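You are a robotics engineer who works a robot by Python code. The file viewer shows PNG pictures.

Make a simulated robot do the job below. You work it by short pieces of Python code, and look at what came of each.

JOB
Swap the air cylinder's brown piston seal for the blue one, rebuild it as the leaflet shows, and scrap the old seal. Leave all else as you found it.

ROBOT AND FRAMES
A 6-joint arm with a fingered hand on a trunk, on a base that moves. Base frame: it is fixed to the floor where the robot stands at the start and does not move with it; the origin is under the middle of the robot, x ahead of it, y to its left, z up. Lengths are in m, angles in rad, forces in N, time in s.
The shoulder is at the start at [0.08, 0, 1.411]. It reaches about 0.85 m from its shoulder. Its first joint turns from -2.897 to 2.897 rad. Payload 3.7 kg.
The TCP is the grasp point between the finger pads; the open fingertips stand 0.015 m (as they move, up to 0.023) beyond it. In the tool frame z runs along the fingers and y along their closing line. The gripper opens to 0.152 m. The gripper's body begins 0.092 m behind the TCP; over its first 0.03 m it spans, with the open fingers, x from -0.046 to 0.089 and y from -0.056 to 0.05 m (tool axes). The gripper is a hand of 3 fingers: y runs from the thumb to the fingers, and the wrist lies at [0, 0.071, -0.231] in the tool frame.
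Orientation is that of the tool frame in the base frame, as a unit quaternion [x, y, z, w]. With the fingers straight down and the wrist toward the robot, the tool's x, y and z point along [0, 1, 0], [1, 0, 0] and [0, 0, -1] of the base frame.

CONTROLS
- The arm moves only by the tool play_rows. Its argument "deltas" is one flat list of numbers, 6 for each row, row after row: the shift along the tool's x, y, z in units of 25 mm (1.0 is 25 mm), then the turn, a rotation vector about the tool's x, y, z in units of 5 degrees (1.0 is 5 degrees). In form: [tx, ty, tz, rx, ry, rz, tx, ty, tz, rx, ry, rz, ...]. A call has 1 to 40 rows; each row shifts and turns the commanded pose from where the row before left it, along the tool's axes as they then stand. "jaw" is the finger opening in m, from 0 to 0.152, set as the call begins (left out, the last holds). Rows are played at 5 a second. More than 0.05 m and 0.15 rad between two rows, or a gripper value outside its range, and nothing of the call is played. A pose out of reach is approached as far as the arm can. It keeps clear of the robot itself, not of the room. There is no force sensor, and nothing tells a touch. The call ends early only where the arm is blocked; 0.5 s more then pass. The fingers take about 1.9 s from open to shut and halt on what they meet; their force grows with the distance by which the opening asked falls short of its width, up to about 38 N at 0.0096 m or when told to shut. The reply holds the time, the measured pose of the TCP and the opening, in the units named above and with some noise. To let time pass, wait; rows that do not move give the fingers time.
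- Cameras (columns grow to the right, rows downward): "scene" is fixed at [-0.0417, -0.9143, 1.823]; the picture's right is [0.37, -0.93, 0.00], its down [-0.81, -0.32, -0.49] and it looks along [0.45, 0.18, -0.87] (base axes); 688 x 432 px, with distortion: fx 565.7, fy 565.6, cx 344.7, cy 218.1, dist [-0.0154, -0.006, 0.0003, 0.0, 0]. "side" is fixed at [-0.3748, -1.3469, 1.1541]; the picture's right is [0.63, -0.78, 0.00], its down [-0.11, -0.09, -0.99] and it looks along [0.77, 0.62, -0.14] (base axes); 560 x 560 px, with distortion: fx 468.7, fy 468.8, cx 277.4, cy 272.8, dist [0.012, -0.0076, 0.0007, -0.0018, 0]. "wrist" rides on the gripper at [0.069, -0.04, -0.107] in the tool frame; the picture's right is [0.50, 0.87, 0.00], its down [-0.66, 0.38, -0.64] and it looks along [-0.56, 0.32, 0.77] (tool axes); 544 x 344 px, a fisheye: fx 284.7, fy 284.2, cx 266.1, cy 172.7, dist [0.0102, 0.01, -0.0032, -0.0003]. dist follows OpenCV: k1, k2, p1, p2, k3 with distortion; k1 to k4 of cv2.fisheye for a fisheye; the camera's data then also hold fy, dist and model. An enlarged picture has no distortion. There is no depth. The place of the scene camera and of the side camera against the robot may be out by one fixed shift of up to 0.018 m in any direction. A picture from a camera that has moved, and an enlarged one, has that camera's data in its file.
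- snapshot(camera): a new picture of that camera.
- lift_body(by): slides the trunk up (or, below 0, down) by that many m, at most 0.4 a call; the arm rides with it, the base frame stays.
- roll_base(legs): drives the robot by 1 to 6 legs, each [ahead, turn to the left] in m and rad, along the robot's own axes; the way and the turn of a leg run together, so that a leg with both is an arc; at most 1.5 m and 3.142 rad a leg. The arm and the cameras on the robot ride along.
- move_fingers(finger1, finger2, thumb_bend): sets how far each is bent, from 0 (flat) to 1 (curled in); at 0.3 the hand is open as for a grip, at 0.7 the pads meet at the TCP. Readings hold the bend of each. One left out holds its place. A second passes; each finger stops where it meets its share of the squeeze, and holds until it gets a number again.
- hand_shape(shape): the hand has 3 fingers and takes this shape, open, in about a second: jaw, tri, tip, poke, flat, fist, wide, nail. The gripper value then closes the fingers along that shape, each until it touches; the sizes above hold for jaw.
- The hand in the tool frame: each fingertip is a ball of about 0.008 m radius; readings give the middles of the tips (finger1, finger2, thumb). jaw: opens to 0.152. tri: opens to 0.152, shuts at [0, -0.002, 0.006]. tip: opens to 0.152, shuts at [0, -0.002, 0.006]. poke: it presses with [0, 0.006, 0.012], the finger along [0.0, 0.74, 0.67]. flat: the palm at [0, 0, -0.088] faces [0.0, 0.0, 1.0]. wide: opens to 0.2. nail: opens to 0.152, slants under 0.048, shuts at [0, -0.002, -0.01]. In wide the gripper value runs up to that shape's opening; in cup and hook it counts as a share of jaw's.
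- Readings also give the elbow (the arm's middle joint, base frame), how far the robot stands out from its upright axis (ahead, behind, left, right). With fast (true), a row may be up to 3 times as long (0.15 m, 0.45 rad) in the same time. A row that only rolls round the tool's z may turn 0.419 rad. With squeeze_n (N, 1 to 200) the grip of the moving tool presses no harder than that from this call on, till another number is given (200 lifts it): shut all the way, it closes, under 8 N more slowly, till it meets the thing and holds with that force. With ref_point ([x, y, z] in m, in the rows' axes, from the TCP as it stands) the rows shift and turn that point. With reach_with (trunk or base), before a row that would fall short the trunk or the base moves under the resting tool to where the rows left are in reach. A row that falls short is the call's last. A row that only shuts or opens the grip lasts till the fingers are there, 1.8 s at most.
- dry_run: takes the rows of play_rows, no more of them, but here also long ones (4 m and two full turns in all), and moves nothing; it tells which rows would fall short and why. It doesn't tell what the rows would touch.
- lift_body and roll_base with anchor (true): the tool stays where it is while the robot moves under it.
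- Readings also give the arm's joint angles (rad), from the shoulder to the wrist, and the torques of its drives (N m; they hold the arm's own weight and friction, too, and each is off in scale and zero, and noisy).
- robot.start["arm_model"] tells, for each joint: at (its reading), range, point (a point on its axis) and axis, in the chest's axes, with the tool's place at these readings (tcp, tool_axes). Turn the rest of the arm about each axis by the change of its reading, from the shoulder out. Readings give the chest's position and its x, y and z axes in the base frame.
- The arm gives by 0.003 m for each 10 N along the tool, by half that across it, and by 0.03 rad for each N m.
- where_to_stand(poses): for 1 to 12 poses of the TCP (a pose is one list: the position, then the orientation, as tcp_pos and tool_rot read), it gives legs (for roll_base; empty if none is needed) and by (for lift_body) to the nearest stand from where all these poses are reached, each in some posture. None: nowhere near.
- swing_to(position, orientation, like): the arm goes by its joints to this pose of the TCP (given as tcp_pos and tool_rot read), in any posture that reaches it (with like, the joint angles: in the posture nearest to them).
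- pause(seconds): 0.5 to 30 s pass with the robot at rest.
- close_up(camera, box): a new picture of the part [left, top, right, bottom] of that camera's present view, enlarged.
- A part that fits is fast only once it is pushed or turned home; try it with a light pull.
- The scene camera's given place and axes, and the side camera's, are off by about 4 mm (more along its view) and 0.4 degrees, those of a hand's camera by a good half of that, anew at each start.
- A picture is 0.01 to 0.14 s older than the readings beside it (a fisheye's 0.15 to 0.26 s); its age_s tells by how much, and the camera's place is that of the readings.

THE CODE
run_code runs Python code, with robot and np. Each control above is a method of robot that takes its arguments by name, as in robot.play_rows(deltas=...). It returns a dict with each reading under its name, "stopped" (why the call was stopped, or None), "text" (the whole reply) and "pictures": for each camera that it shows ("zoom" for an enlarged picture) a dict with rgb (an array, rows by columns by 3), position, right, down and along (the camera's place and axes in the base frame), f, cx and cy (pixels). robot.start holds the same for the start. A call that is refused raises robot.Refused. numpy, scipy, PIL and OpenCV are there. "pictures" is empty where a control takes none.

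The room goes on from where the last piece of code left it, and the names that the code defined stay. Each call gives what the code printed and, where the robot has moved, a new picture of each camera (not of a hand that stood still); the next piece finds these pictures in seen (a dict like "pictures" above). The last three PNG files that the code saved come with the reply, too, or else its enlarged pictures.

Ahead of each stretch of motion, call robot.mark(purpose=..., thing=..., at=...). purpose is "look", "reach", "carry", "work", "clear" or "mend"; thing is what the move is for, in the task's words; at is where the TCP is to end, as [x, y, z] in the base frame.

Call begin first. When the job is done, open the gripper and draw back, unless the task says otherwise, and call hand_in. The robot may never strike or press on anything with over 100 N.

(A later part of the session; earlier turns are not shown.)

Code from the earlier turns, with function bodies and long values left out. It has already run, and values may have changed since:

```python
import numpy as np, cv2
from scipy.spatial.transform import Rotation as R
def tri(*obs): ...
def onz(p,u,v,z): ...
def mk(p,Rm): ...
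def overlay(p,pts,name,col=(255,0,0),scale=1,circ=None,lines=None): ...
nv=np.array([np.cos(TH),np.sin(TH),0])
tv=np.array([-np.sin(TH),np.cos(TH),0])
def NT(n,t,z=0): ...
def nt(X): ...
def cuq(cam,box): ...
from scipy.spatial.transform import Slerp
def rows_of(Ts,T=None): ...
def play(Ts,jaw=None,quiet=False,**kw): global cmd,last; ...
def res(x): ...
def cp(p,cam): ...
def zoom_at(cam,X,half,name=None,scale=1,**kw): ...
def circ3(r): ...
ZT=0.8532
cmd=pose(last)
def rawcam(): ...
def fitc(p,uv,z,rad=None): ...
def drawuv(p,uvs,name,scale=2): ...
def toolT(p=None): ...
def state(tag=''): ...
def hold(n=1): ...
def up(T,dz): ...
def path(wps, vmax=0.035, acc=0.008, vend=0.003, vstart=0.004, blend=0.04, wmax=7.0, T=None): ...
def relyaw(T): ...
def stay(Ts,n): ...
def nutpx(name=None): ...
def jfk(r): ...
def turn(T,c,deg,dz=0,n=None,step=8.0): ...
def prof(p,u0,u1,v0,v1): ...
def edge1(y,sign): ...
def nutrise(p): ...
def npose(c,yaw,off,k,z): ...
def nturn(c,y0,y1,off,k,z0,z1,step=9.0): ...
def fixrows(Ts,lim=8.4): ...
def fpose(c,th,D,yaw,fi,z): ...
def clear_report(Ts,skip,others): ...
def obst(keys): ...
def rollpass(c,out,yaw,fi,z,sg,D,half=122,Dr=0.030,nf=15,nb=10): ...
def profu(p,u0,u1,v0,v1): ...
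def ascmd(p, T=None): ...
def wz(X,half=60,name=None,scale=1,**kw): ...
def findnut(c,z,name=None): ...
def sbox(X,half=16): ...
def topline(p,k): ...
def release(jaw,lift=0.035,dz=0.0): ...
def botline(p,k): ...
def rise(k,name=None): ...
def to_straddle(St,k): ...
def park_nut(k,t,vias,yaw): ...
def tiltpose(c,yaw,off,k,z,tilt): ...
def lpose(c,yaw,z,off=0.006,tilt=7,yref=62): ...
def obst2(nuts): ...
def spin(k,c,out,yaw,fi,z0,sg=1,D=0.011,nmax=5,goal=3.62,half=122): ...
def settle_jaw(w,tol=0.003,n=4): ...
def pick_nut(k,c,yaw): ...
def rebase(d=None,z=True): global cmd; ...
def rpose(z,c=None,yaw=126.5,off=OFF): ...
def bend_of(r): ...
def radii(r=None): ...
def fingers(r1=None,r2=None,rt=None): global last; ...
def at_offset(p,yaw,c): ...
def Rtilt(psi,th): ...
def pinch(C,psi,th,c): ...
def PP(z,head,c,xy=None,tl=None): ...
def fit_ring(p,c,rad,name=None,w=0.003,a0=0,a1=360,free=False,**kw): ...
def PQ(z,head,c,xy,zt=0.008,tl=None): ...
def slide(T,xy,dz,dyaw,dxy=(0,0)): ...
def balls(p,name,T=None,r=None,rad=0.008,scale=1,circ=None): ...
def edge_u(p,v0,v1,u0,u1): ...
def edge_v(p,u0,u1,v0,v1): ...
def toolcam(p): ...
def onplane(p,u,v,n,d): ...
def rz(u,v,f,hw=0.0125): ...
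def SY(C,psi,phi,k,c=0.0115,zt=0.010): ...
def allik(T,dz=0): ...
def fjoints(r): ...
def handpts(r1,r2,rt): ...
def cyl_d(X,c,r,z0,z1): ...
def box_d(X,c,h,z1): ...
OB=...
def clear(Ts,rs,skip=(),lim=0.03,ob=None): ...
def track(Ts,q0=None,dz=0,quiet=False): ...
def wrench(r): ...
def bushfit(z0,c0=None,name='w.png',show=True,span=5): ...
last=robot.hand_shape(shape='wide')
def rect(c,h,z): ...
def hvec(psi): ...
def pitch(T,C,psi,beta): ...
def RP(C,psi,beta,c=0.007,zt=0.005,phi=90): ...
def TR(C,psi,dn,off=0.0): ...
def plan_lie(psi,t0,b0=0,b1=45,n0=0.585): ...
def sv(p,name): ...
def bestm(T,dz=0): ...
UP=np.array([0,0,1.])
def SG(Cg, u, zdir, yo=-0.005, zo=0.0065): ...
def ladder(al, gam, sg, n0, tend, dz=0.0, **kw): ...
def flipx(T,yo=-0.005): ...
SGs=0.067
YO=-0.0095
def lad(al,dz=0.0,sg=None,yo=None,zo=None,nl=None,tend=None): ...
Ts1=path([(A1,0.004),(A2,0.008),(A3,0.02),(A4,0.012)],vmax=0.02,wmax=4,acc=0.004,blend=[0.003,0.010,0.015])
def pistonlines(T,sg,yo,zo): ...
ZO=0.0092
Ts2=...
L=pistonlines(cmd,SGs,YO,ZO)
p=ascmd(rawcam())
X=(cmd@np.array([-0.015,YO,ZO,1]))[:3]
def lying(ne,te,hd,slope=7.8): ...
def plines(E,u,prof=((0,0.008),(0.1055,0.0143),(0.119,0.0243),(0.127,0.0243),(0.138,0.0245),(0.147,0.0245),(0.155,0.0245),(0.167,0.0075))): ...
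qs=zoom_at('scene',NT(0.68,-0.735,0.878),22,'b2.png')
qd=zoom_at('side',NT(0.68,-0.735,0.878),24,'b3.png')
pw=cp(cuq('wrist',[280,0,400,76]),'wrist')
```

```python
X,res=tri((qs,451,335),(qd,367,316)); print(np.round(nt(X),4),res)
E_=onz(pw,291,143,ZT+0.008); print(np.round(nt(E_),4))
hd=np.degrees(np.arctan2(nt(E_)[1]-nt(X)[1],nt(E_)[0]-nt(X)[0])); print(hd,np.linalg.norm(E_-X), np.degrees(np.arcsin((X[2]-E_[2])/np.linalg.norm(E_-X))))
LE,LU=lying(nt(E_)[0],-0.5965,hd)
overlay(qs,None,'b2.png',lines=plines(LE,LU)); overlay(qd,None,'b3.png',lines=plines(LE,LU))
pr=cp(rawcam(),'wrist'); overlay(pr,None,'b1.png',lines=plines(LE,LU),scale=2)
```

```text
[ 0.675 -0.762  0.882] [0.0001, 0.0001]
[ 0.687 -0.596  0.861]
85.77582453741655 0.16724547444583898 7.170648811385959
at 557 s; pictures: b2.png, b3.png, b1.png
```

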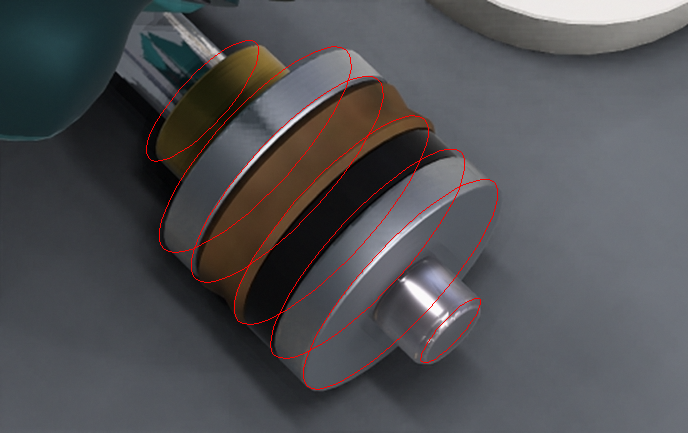

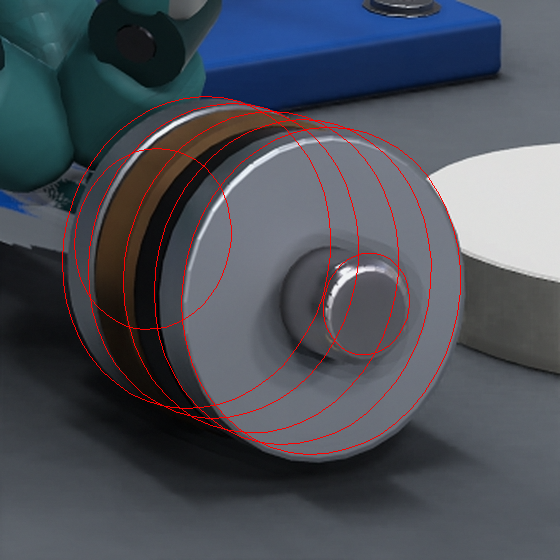

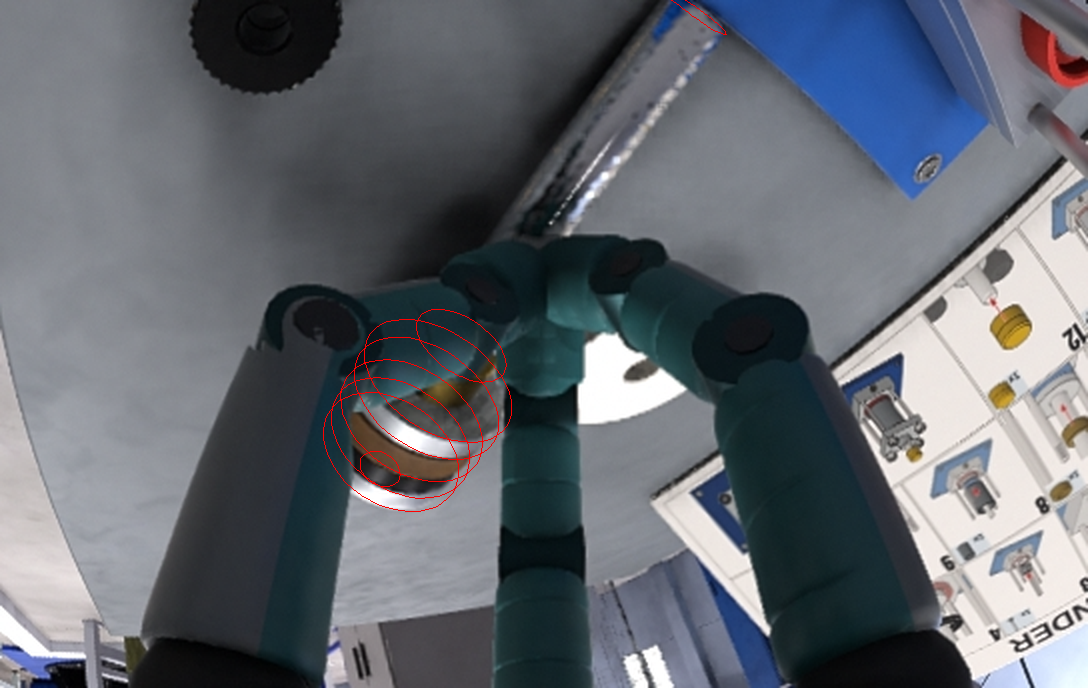

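```python
LE,LU=lying(0.687,-0.5965,85.8,7.3)
def LP(s,E=None,u=None,c=0.0176,zo=0.003,side=0.0):
    # fingers 1 and 2 across the lying piston, s from the rod's end; tool y toward that end
    E=LE if E is None else E; u=LU if u is None else u
    z=-UP-(-UP@u)*u; z/=np.linalg.norm(z); Rm=np.stack([np.cross(u,z),u,z],1)
    return mk(E-s*u-Rm@np.array([side,c,zo]),Rm)
def lyob(E,u):
    def f(X):
        d=X-E; s=-(d@u); r=np.linalg.norm(d+s[:,None]*u,axis=1); out=[]
        for s0,s1,rr in ((0,0.167,0.008),(0.1055,0.119,0.0143),(0.119,0.155,0.0255)):
            a=np.maximum(s0-s,s-s1); b=r-rr
            out.append(np.where((a>0)&(b>0),np.hypot(a,b),np.maximum(a,b)))
        return np.min(out,axis=0)
    return f
OB2={k:v for k,v in OB.items() if k not in ('rod','bush','stack')}; OB2['piston']=lyob(LE,LU)
def blendT(A,B,f):
    return mk((1-f)*A[:3,3]+f*B[:3,3],Slerp([0,1],R.from_matrix([A[:3,:3],B[:3,:3]]))(f).as_matrix())
Pn=LP(0.1335)
W1=up(cmd,0.014); W2=blendT(up(cmd,0.045),up(Pn,0.05),0.45); W3=up(Pn,0.040)
Ts=path([(W1,0.008),W2,W3,(Pn,0.010)],vmax=0.03,wmax=7,acc=0.005,blend=[0.007,0.03,0.02])
print(len(Ts)); track(Ts)
for i,T in enumerate(Ts):
    r=min(0.045,0.006+0.008*i); print(i,np.round(nt(T[:3,3]),3),end=' '); clear([T],(r,r,r),lim=0.02,ob=OB2)
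print(robot.dry_run(deltas=rows_of(Ts))['text'])
```

```text
23
rows 23 min margin 0.03 @4 max jump 0.12 min |q6| 1.33 end q [ 0.424  0.377  0.     1.141 -0.814 -1.333 -1.723]
0 [ 0.682 -0.668  0.893] piston -0.8@0(ft.2)
1 [ 0.682 -0.668  0.9  ] piston 4.3@0(ft.2)
2 [ 0.682 -0.67   0.903] piston 7.1@0(ft.2)
3 [ 0.682 -0.673  0.906] piston 12.1@0(f2.2)
4 [ 0.682 -0.676  0.909] piston 14.2@0(f2.2)
5 [ 0.681 -0.681  0.914] piston 15.0@0(ft.2)
6 [ 0.681 -0.687  0.919] piston 11.8@0(ft.2)
7 [ 0.68  -0.693  0.924] piston 13.6@0(ft.2)
8 [ 0.68  -0.699  0.929] piston 15.9@0(ft.2)
9 [ 0.679 -0.705  0.931] piston 16.5@0(ft.2)
10 [ 0.679 -0.711  0.931] piston 14.8@0(ft.2)
11 [ 0.678 -0.717  0.93 ] piston 14.8@0(ft.2)
12 [ 0.678 -0.722  0.928] piston 17.9@0(ft.2)
13 [ 0.677 -0.728  0.927] 
14 [ 0.677 -0.734  0.926] piston 19.3@0(f1.2)
15 [ 0.677 -0.738  0.925] piston 19.2@0(f1.2)
16 [ 0.676 -0.742  0.924] piston 19.5@0(f1.2)
17 [ 0.676 -0.744  0.92 ] piston 17.5@0(f1.2)
18 [ 0.676 -0.745  0.915] piston 14.3@0(f1.2)
19 [ 0.676 -0.746  0.907] piston 10.5@0(f1.2)
20 [ 0.676 -0.746  0.898] piston 7.0@0(f1.2)  disc 16.3@0(f2.2)
21 [ 0.676 -0.746  0.888] piston 5.5@0(f1.2)  disc 9.6@0(f2.2)  table 18.5@0(f1.2)
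22 [ 0.676 -0.746  0.883] piston 5.6@0(f1.2)  disc 6.9@0(f2.2)  table 13.3@0(f1.2)
every row is in reach
fingertips at the last pose, as now bent (base frame): [[0.319, -0.948, 0.876], [0.328, -0.953, 0.875], [0.32, -0.957, 0.878]]
at 557 s; pictures: scene, wrist, side
```

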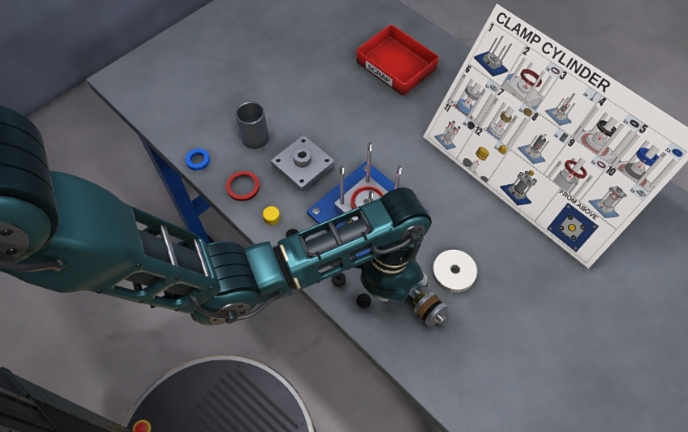

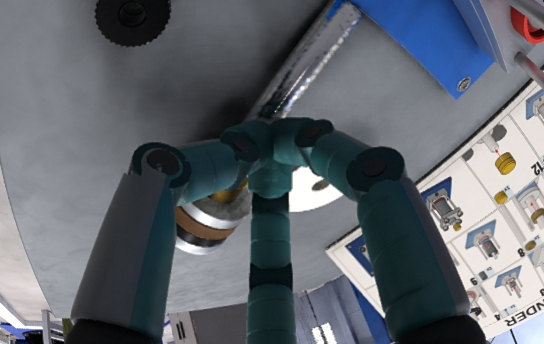

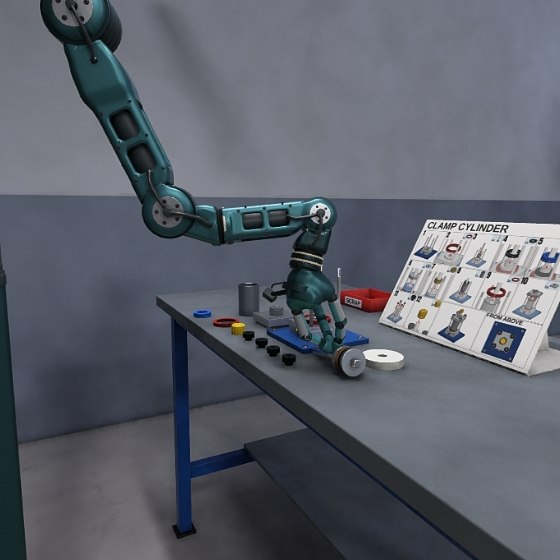

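```python
robot.mark(purpose='reach',thing='brown seal on the lying piston',at=list(Pn[:3,3]))
play(Ts[:2],quiet=True)
W3=up(Pn,0.036)
Ts=path([W2,W3],vmax=0.03,wmax=8,acc=0.008,blend=[0.03],vstart=0.008,vend=0.006)
print(len(Ts)); track(Ts)
play(Ts,jaw=0.074); print(last['fingertips']); state('above seal')
p=ascmd(rawcam()); overlay(p,None,'b1.png',scale=2,lines=plines(LE,LU))
qs=zoom_at('scene',NT(0.68,-0.70,0.878),45,'b2.png',lines=plines(LE,LU)); qd=zoom_at('side',NT(0.68,-0.735,0.878),40,'b3.png',lines=plines(LE,LU))
```

```text
14
rows 14 min margin 0.03 @1 max jump 0.14 min |q6| 1.43 end q [ 0.428  0.36   0.     1.31  -0.793 -1.435 -1.836]
t 561.5 tcp [ 0.324 -0.952  0.919] yaw 62.18 err mm [ 1.   1.6 -0.3] deg [ 0.08 -0.06 -0.12] w 0.0735 bend [0.51, 0.5, 0.51] chest z 1.4549 stop None
[[0.0387, 0.0228, 0.0063], [-0.0388, 0.0231, 0.0067], [0.0008, -0.0448, 0.0059]]
above seal cam-cmd mm [-0.3  1.9 -1.8] [ 0.12 -0.07 -0.28] | read-cmd [ 1.   1.6 -0.3] [ 0.08 -0.06 -0.12] | grip c [-0.1  0.2] dia 73.9 tipz [0.006 0.007 0.006] tq [1.02, 13.57, -0.3, 4.75, -0.65, 0.09, 0.15]
at 561 s; pictures: scene, wrist, side, b1.png, b2.png, b3.png
```

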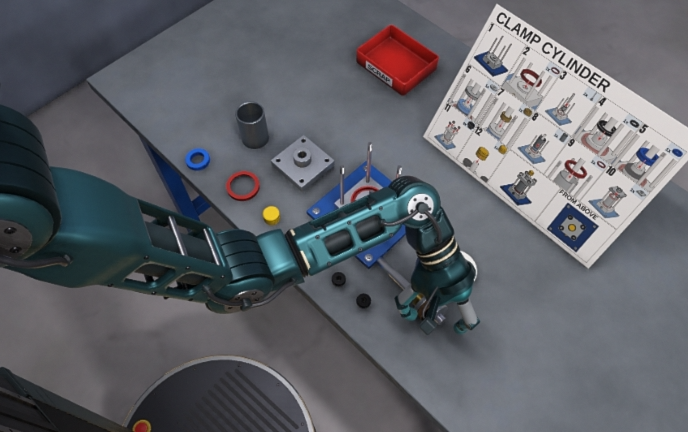

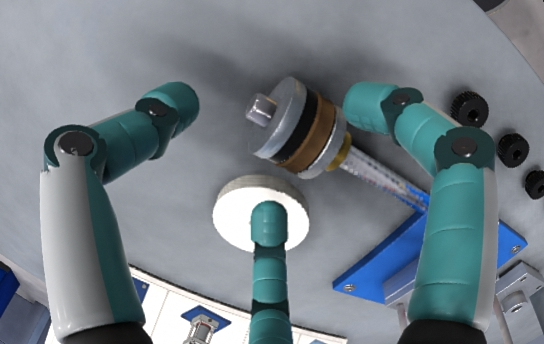

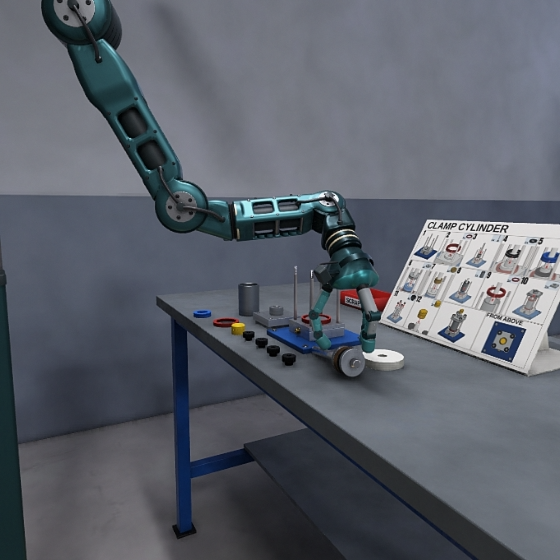

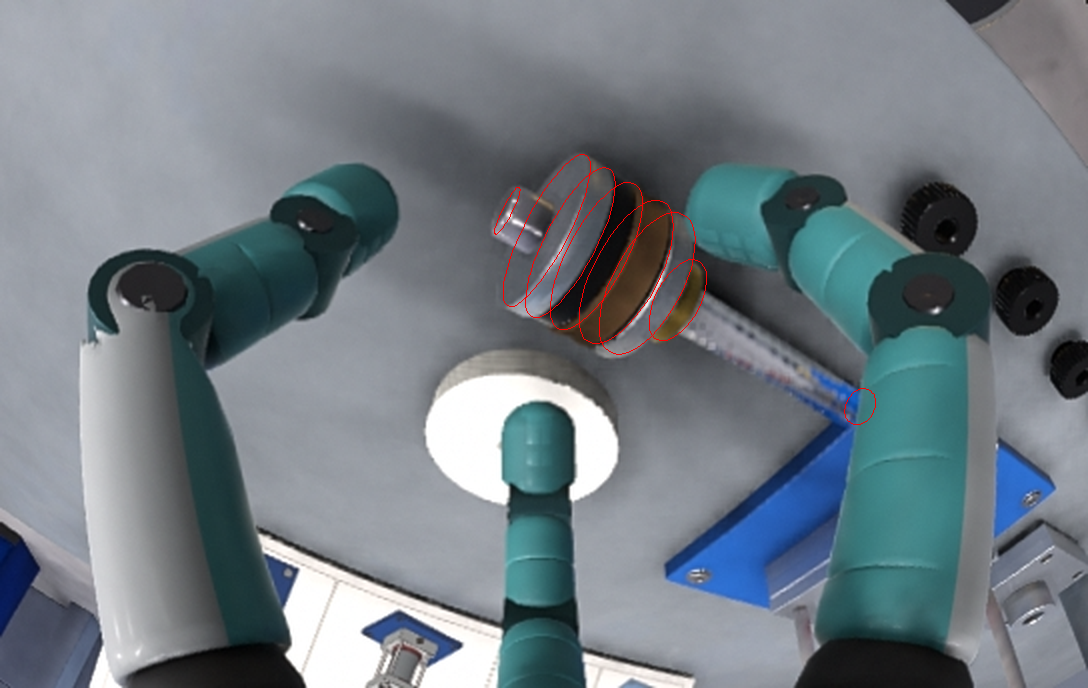

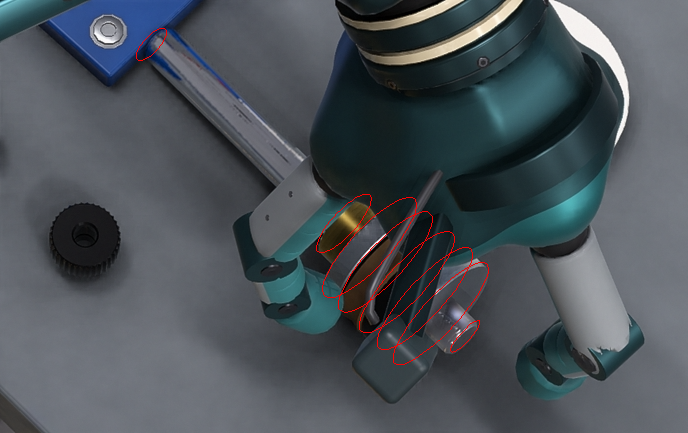

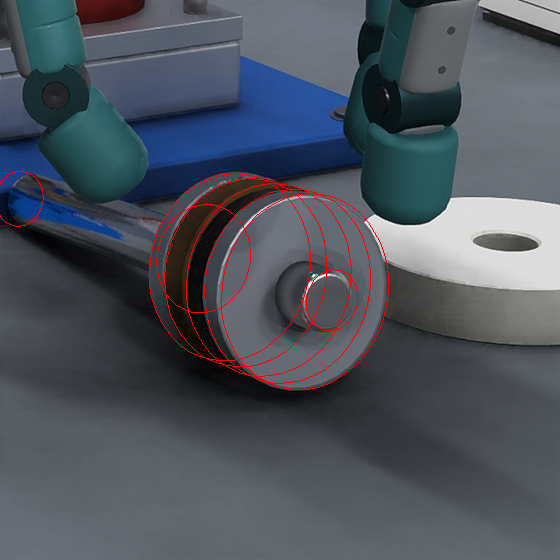

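```python
Pn=LP(0.1345,zo=0.003)
play(path([(Pn,0.010)],vstart=0.006,acc=0.005)); state('beside seal')
p=ascmd(rawcam()); balls(p,'b1.png',scale=2)
overlay(p,None,'b2.png',scale=2,lines=plines(LE,LU))
qd=zoom_at('side',NT(0.68,-0.735,0.878),30,'b3.png',lines=plines(LE,LU))
```

```text
t 562.7 tcp [ 0.321 -0.954  0.881] yaw 61.92 err mm [-0.8  0.6 -2.2] deg [-0.07 -0.15 -0.36] w 0.0735 bend [0.51, 0.5, 0.51] chest z 1.4549 stop None
beside seal cam-cmd mm [-1.2  0.4 -2.1] [ 0.16 -0.13 -0.44] | read-cmd [-0.8  0.6 -2.2] [-0.07 -0.15 -0.36] | grip c [-0.1  0.2] dia 73.9 tipz [0.006 0.007 0.006] tq [1.4, 13.76, -0.06, 4.97, -0.63, 0.12, 0.15]
at 563 s; pictures: scene, wrist, side, b1.png, b2.png, b3.png
```

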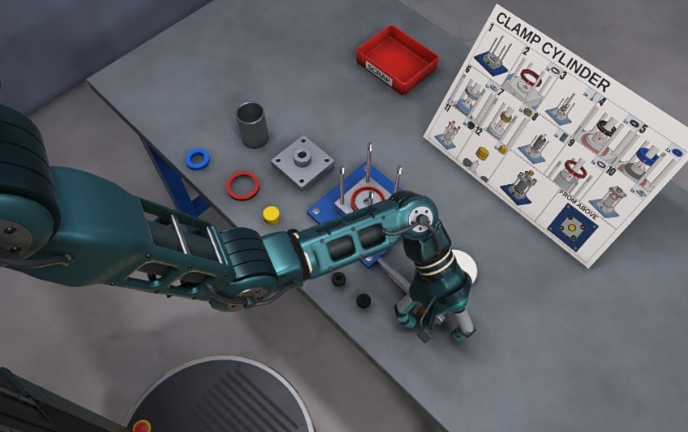

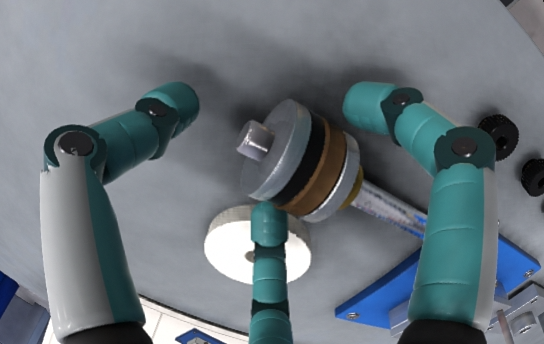

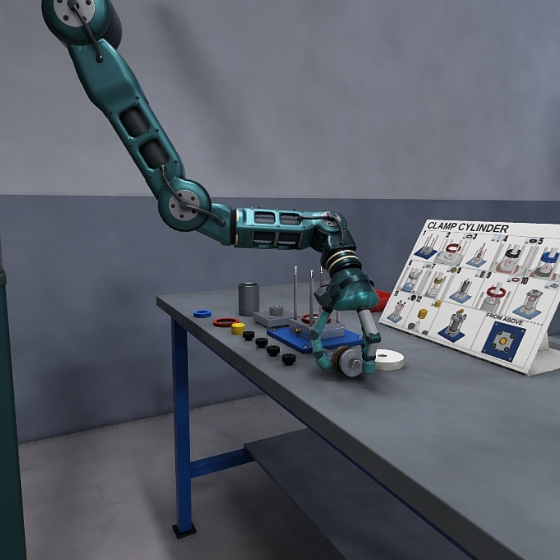

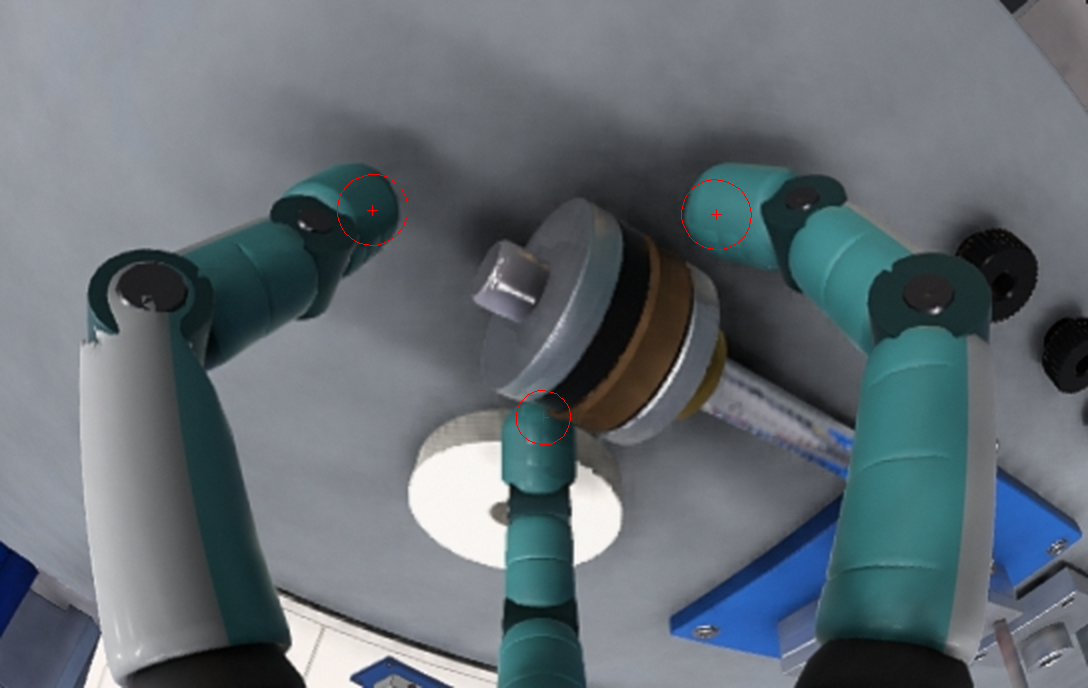

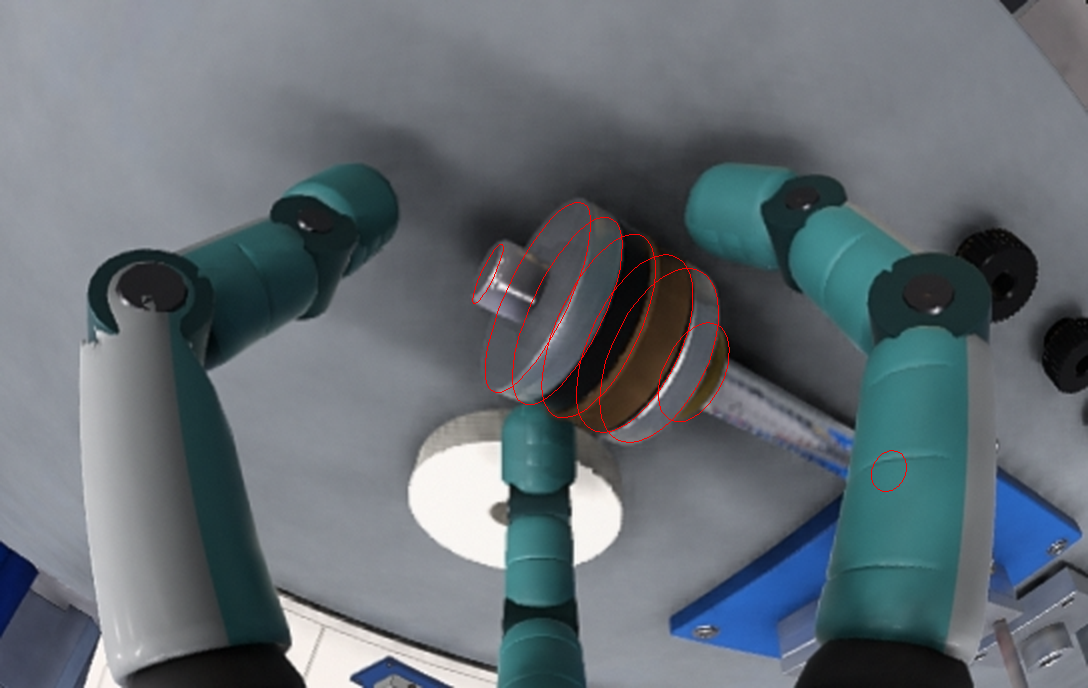

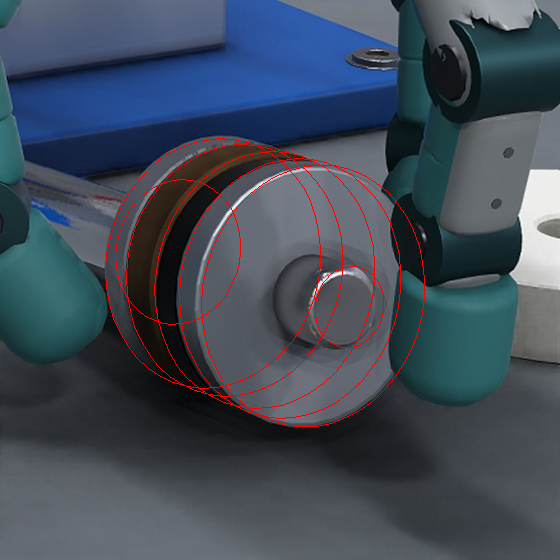

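```python
robot.mark(purpose='reach',thing='brown seal on the lying piston',at=list(cmd[:3,3]))
fingers(r1=0.018,r2=0.018); play(hold(2),quiet=True); print(last['fingertips'],radii()); state('pinched')
TQ0=np.array(last['joint torques'])
p=ascmd(rawcam()); balls(p,'b1.png',scale=2)
pz=cp(cuq('wrist',[210,70,410,240]),'wrist'); sv(pz,'b2.png')
qd=zoom_at('side',NT(0.68,-0.735,0.878),30,'b3.png',lines=plines(LE,LU))
```

```text
t 563.8 bend [0.55, 0.56, 0.51] radii [0.034 0.033 0.045] z [0.01  0.01  0.006] None
[[0.0295, 0.0163, 0.0096], [-0.0288, 0.0162, 0.0101], [0.0008, -0.0448, 0.0059]] [0.034 0.033 0.045]
pinched cam-cmd mm [-0.3  1.7  0.2] [ 0.01 -0.28 -0.35] | read-cmd [-0.1  0.8 -0.7] [ 0.11 -0.42 -0.21] | grip c [ 0.4 -7.3] dia 59.0 tipz [0.01  0.01  0.006] tq [1.34, 12.31, -0.3, 4.31, -0.51, 0.13, 0.16]
at 564 s; pictures: scene, wrist, side, b1.png, b2.png, b3.png
```

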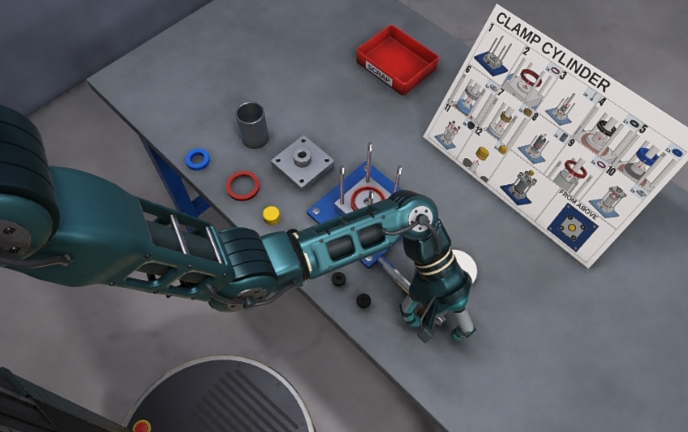

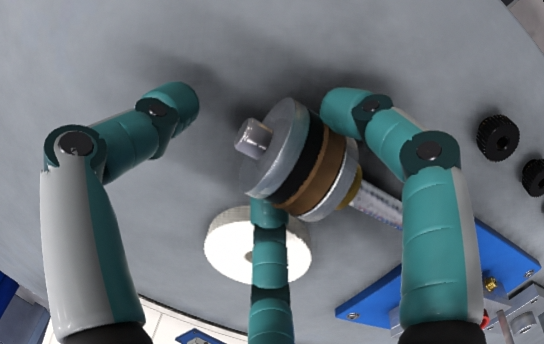

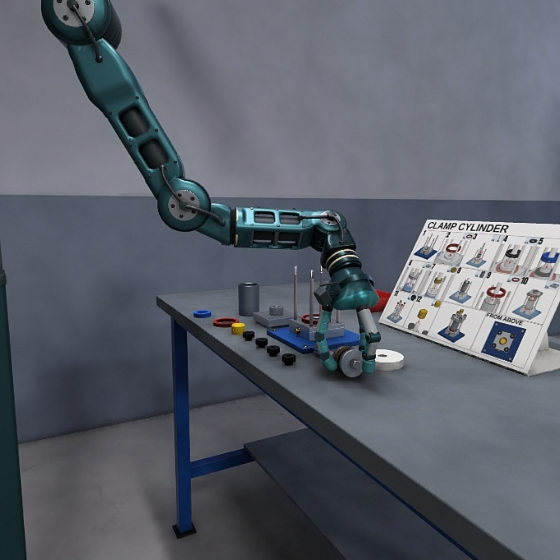

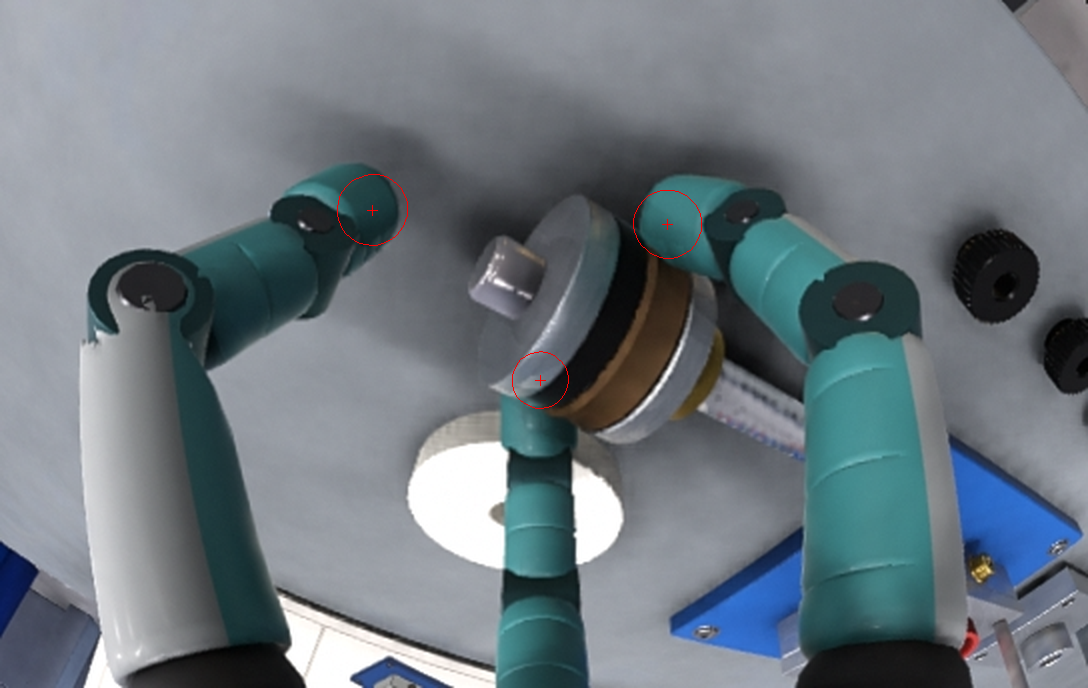

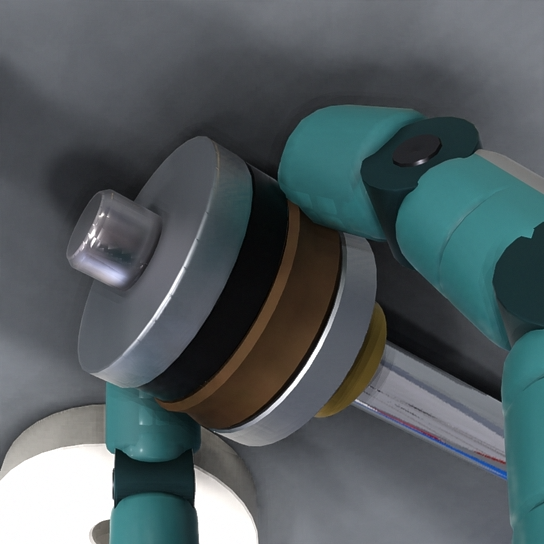

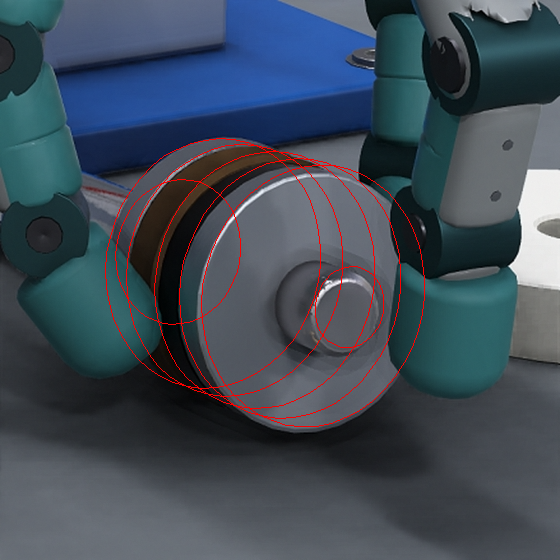

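```python
def along(T,d,u=None,dz=0): U=T.copy(); U[:3,3]+=d*(LU if u is None else u)+dz*UP; return U
def pushlook(tag):
    state(tag); print(last['fingertips'],'dtq',np.round(np.array(last['joint torques'])-TQ0,2),'F~%.1f N'%(-(last['joint torques'][0]-TQ0[0])/0.386))
    pz=cp(cuq('wrist',[210,70,410,240]),'wrist'); sv(pz,'b2.png')
    zoom_at('side',NT(0.68,-0.72,0.878),30,'b3.png',lines=plines(LE,LU)); zoom_at('scene',NT(0.68,-0.67,0.878),35,'b1.png',lines=plines(LE,LU))
PUSH0=cmd.copy()
robot.mark(purpose='work',thing='brass bush, off its seat',at=list(along(cmd,0.012)[:3,3]))
play(path([(along(PUSH0,0.012,dz=0.001),0.003)],vstart=0.002,vend=0.002)); pushlook('push 12')
```

```text
t 565.8 tcp [ 0.327 -0.944  0.883] yaw 62.28 err mm [-0.4 -0.7  0.1] deg [-0.36  0.06 -0.  ] w 0.054 bend [0.55, 0.56, 0.51] chest z 1.455 stop None
push 12 cam-cmd mm [-3.1 -0.9  0.1] [-0.34  0.09  0.01] | read-cmd [-0.4 -0.7  0.1] [-0.36  0.06 -0.  ] | grip c [ 0.4 -7.3] dia 59.0 tipz [0.01  0.01  0.006] tq [-1.73, 10.43, -0.17, 3.64, 0.71, 0.01, 0.11]
[[0.0295, 0.0163, 0.0096], [-0.0288, 0.0162, 0.0101], [0.0008, -0.0448, 0.0059]] dtq [-3.07 -1.88  0.13 -0.67  1.22 -0.12 -0.05] F~8.0 N
at 566 s; pictures: scene, wrist, side, b2.png, b3.png, b1.png
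```

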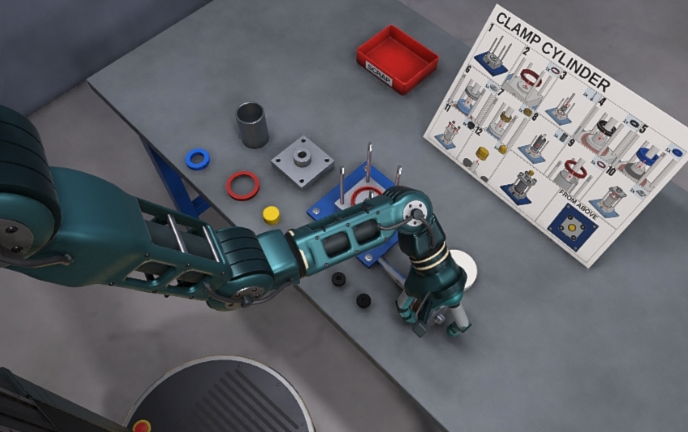

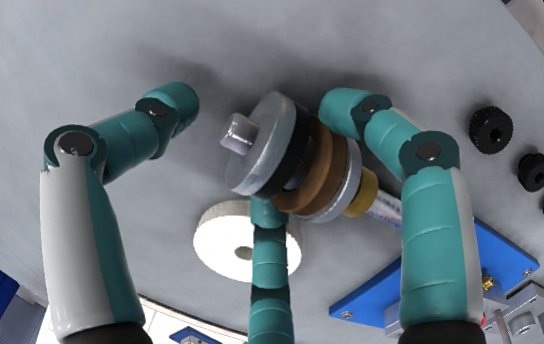

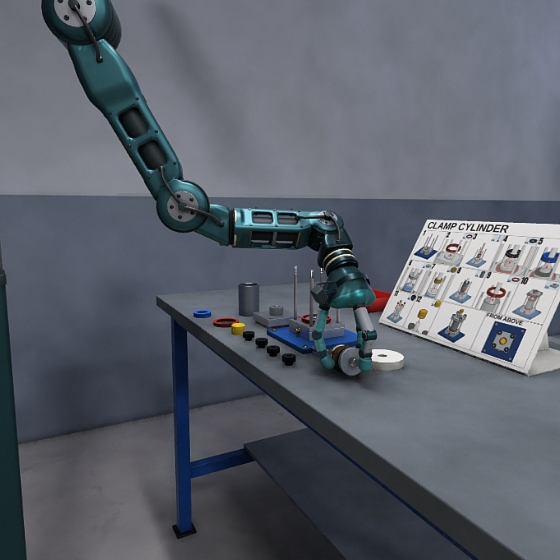

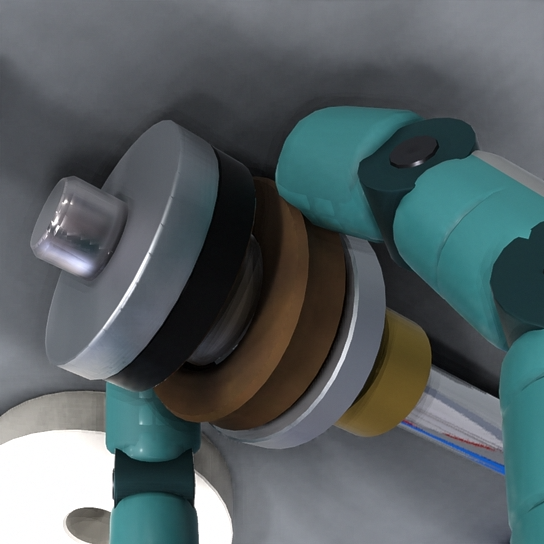

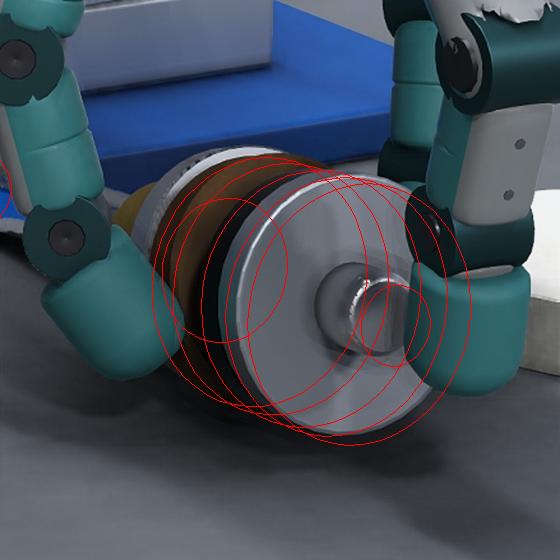

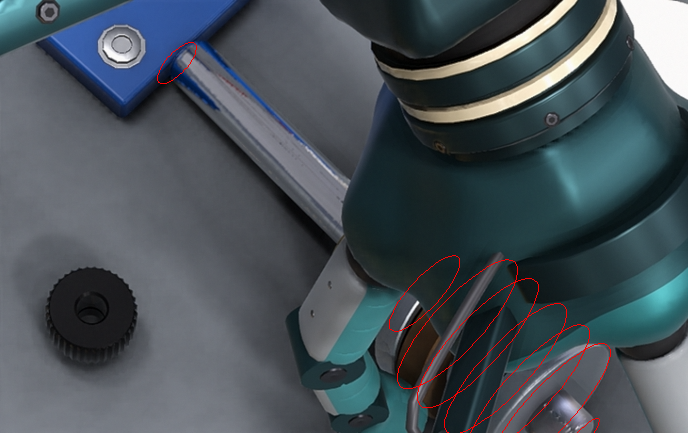

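```python
pz=cp(cuq('wrist',[215,80,335,200]),'wrist'); sv(pz,'b1.png')
pz2=cp(cuq('wrist',[290,130,410,250]),'wrist')
L=plines(LE,LU,prof=[(s,0.0143) for s in (0.085,0.090,0.095,0.100,0.105,0.110)])
overlay(pz2,None,'b2.png',lines=[l[::1] for l in L]); sv(pz2,'b3.png')
```

```text
at 566 s; pictures: b1.png, b2.png, b3.png
```

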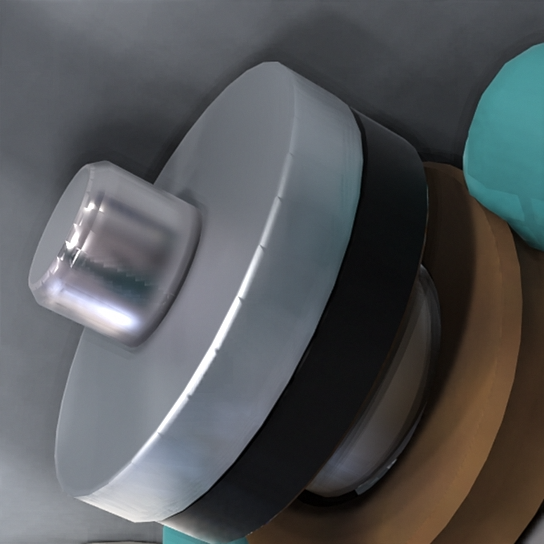

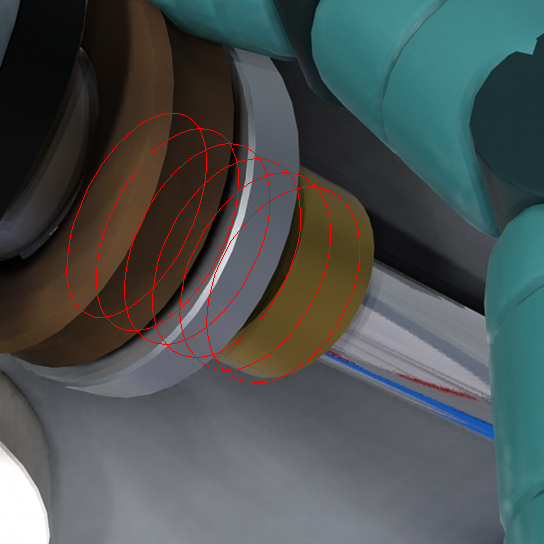

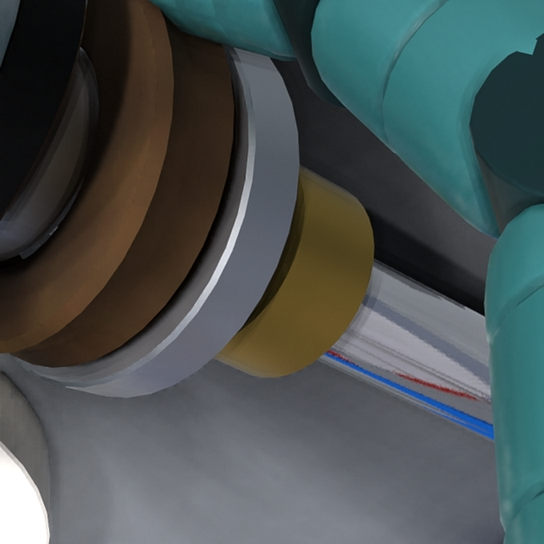

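```python
print(last['time_s'],last['fingertips'],np.round(nt(cmd[:3,3]),4))
pr=cp(rawcam(),'wrist')
qs=zoom_at('scene',NT(0.68,-0.68,0.878),42)
qd=zoom_at('side',NT(0.68,-0.72,0.878),30)
pz=cp(cuq('wrist',[210,70,410,240]),'wrist')
LE2,LU2=lying(0.687,-0.5952,85.8,8.0)
prof=((0,0.008),(0.083,0.0143),(0.0964,0.0143),(0.108,0.0243),(0.116,0.0243),(0.1275,0.0255),(0.138,0.0245),(0.147,0.0245),(0.155,0.0245),(0.167,0.0075))
overlay(pz,None,'b1.png',lines=plines(LE2,LU2,prof),scale=2); overlay(qs,None,'b2.png',lines=plines(LE2,LU2,prof)); overlay(qd,None,'b3.png',lines=plines(LE2,LU2,prof))
```

```text
565.8 [[0.0295, 0.0163, 0.0096], [-0.0288, 0.0162, 0.0101], [0.0008, -0.0448, 0.0059]] [ 0.677 -0.735  0.883]
at 566 s; pictures: b1.png, b2.png, b3.png
```

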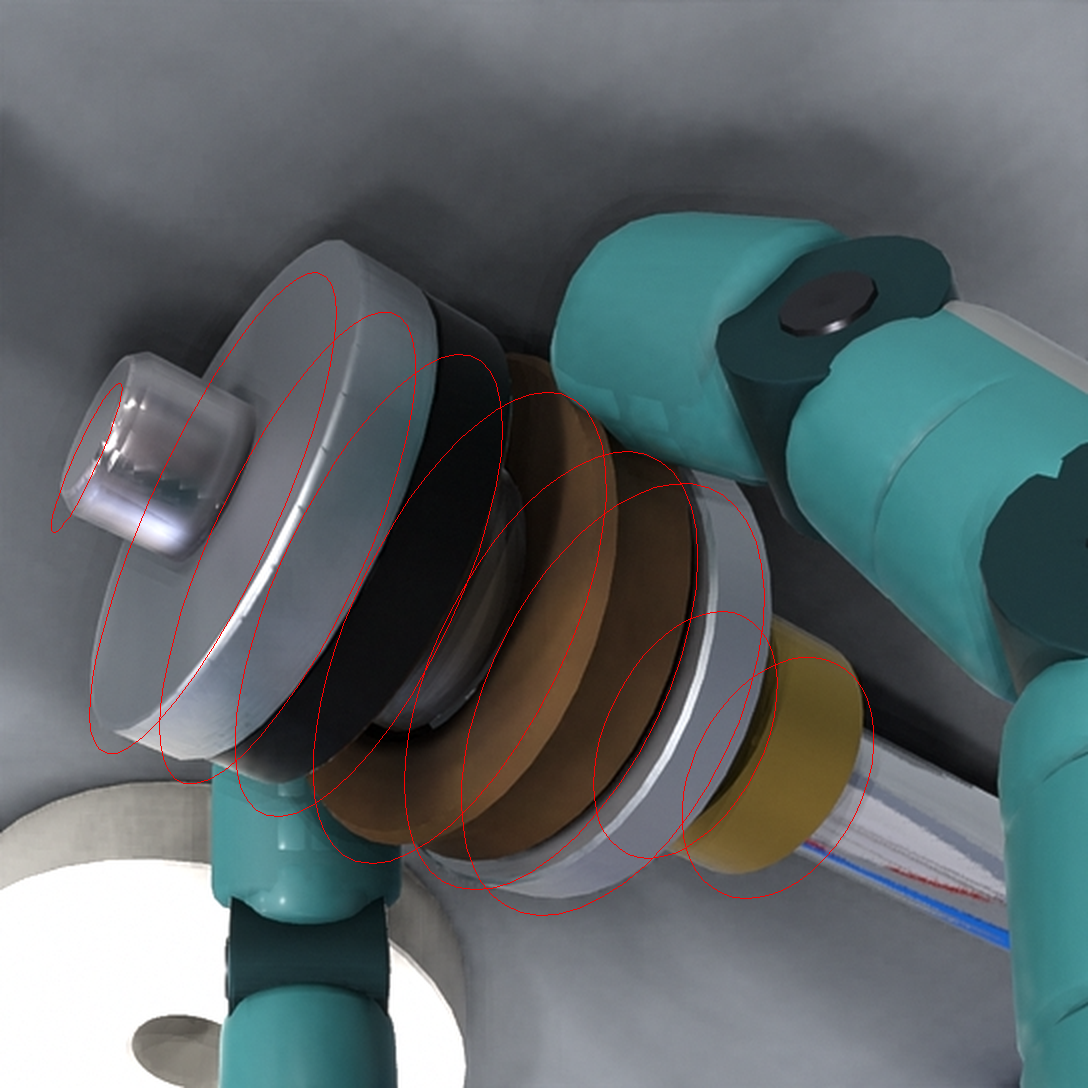

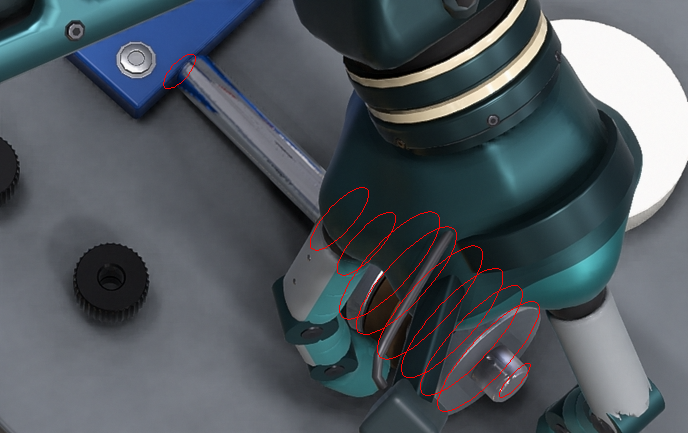

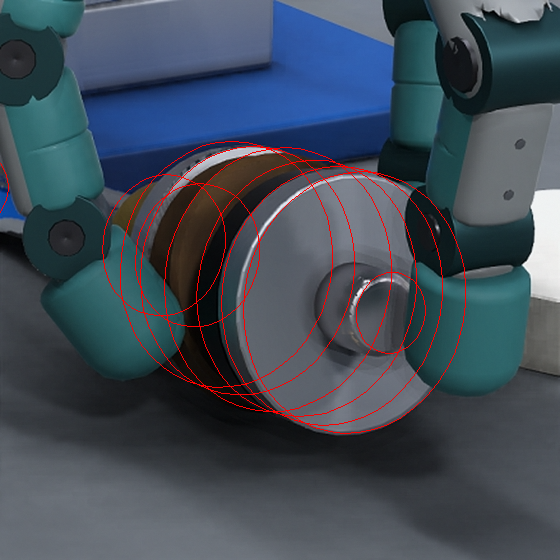

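```python
LH=LU.copy(); LH[2]=0; LH/=np.linalg.norm(LH)
robot.mark(purpose='work',thing='brown seal, off its hub',at=list(along(cmd,0.012,LH)[:3,3]))
play(path([(along(cmd,0.012,LH,dz=0.0007),0.004)],vstart=0.002,vend=0.002)); pushlook('push 24')
```

```text
t 566.9 tcp [ 0.333 -0.934  0.883] yaw 62.39 err mm [-0.2 -0.7 -0.2] deg [-0.28 -0.07  0.11] w 0.054 bend [0.55, 0.56, 0.51] chest z 1.456 stop None
push 24 cam-cmd mm [-1.6 -1.1 -1. ] [-0.39 -0.16  0.05] | read-cmd [-0.2 -0.7 -0.2] [-0.28 -0.07  0.11] | grip c [ 0.4 -7.3] dia 59.0 tipz [0.01  0.01  0.006] tq [-0.73, 11.27, -0.23, 3.49, 0.49, -0.06, 0.18]
[[0.0295, 0.0163, 0.0096], [-0.0288, 0.0162, 0.0101], [0.0008, -0.0448, 0.0059]] dtq [-2.07 -1.04  0.07 -0.82  1.   -0.19  0.02] F~5.4 N
at 567 s; pictures: scene, wrist, side, b2.png, b3.png, b1.png
```

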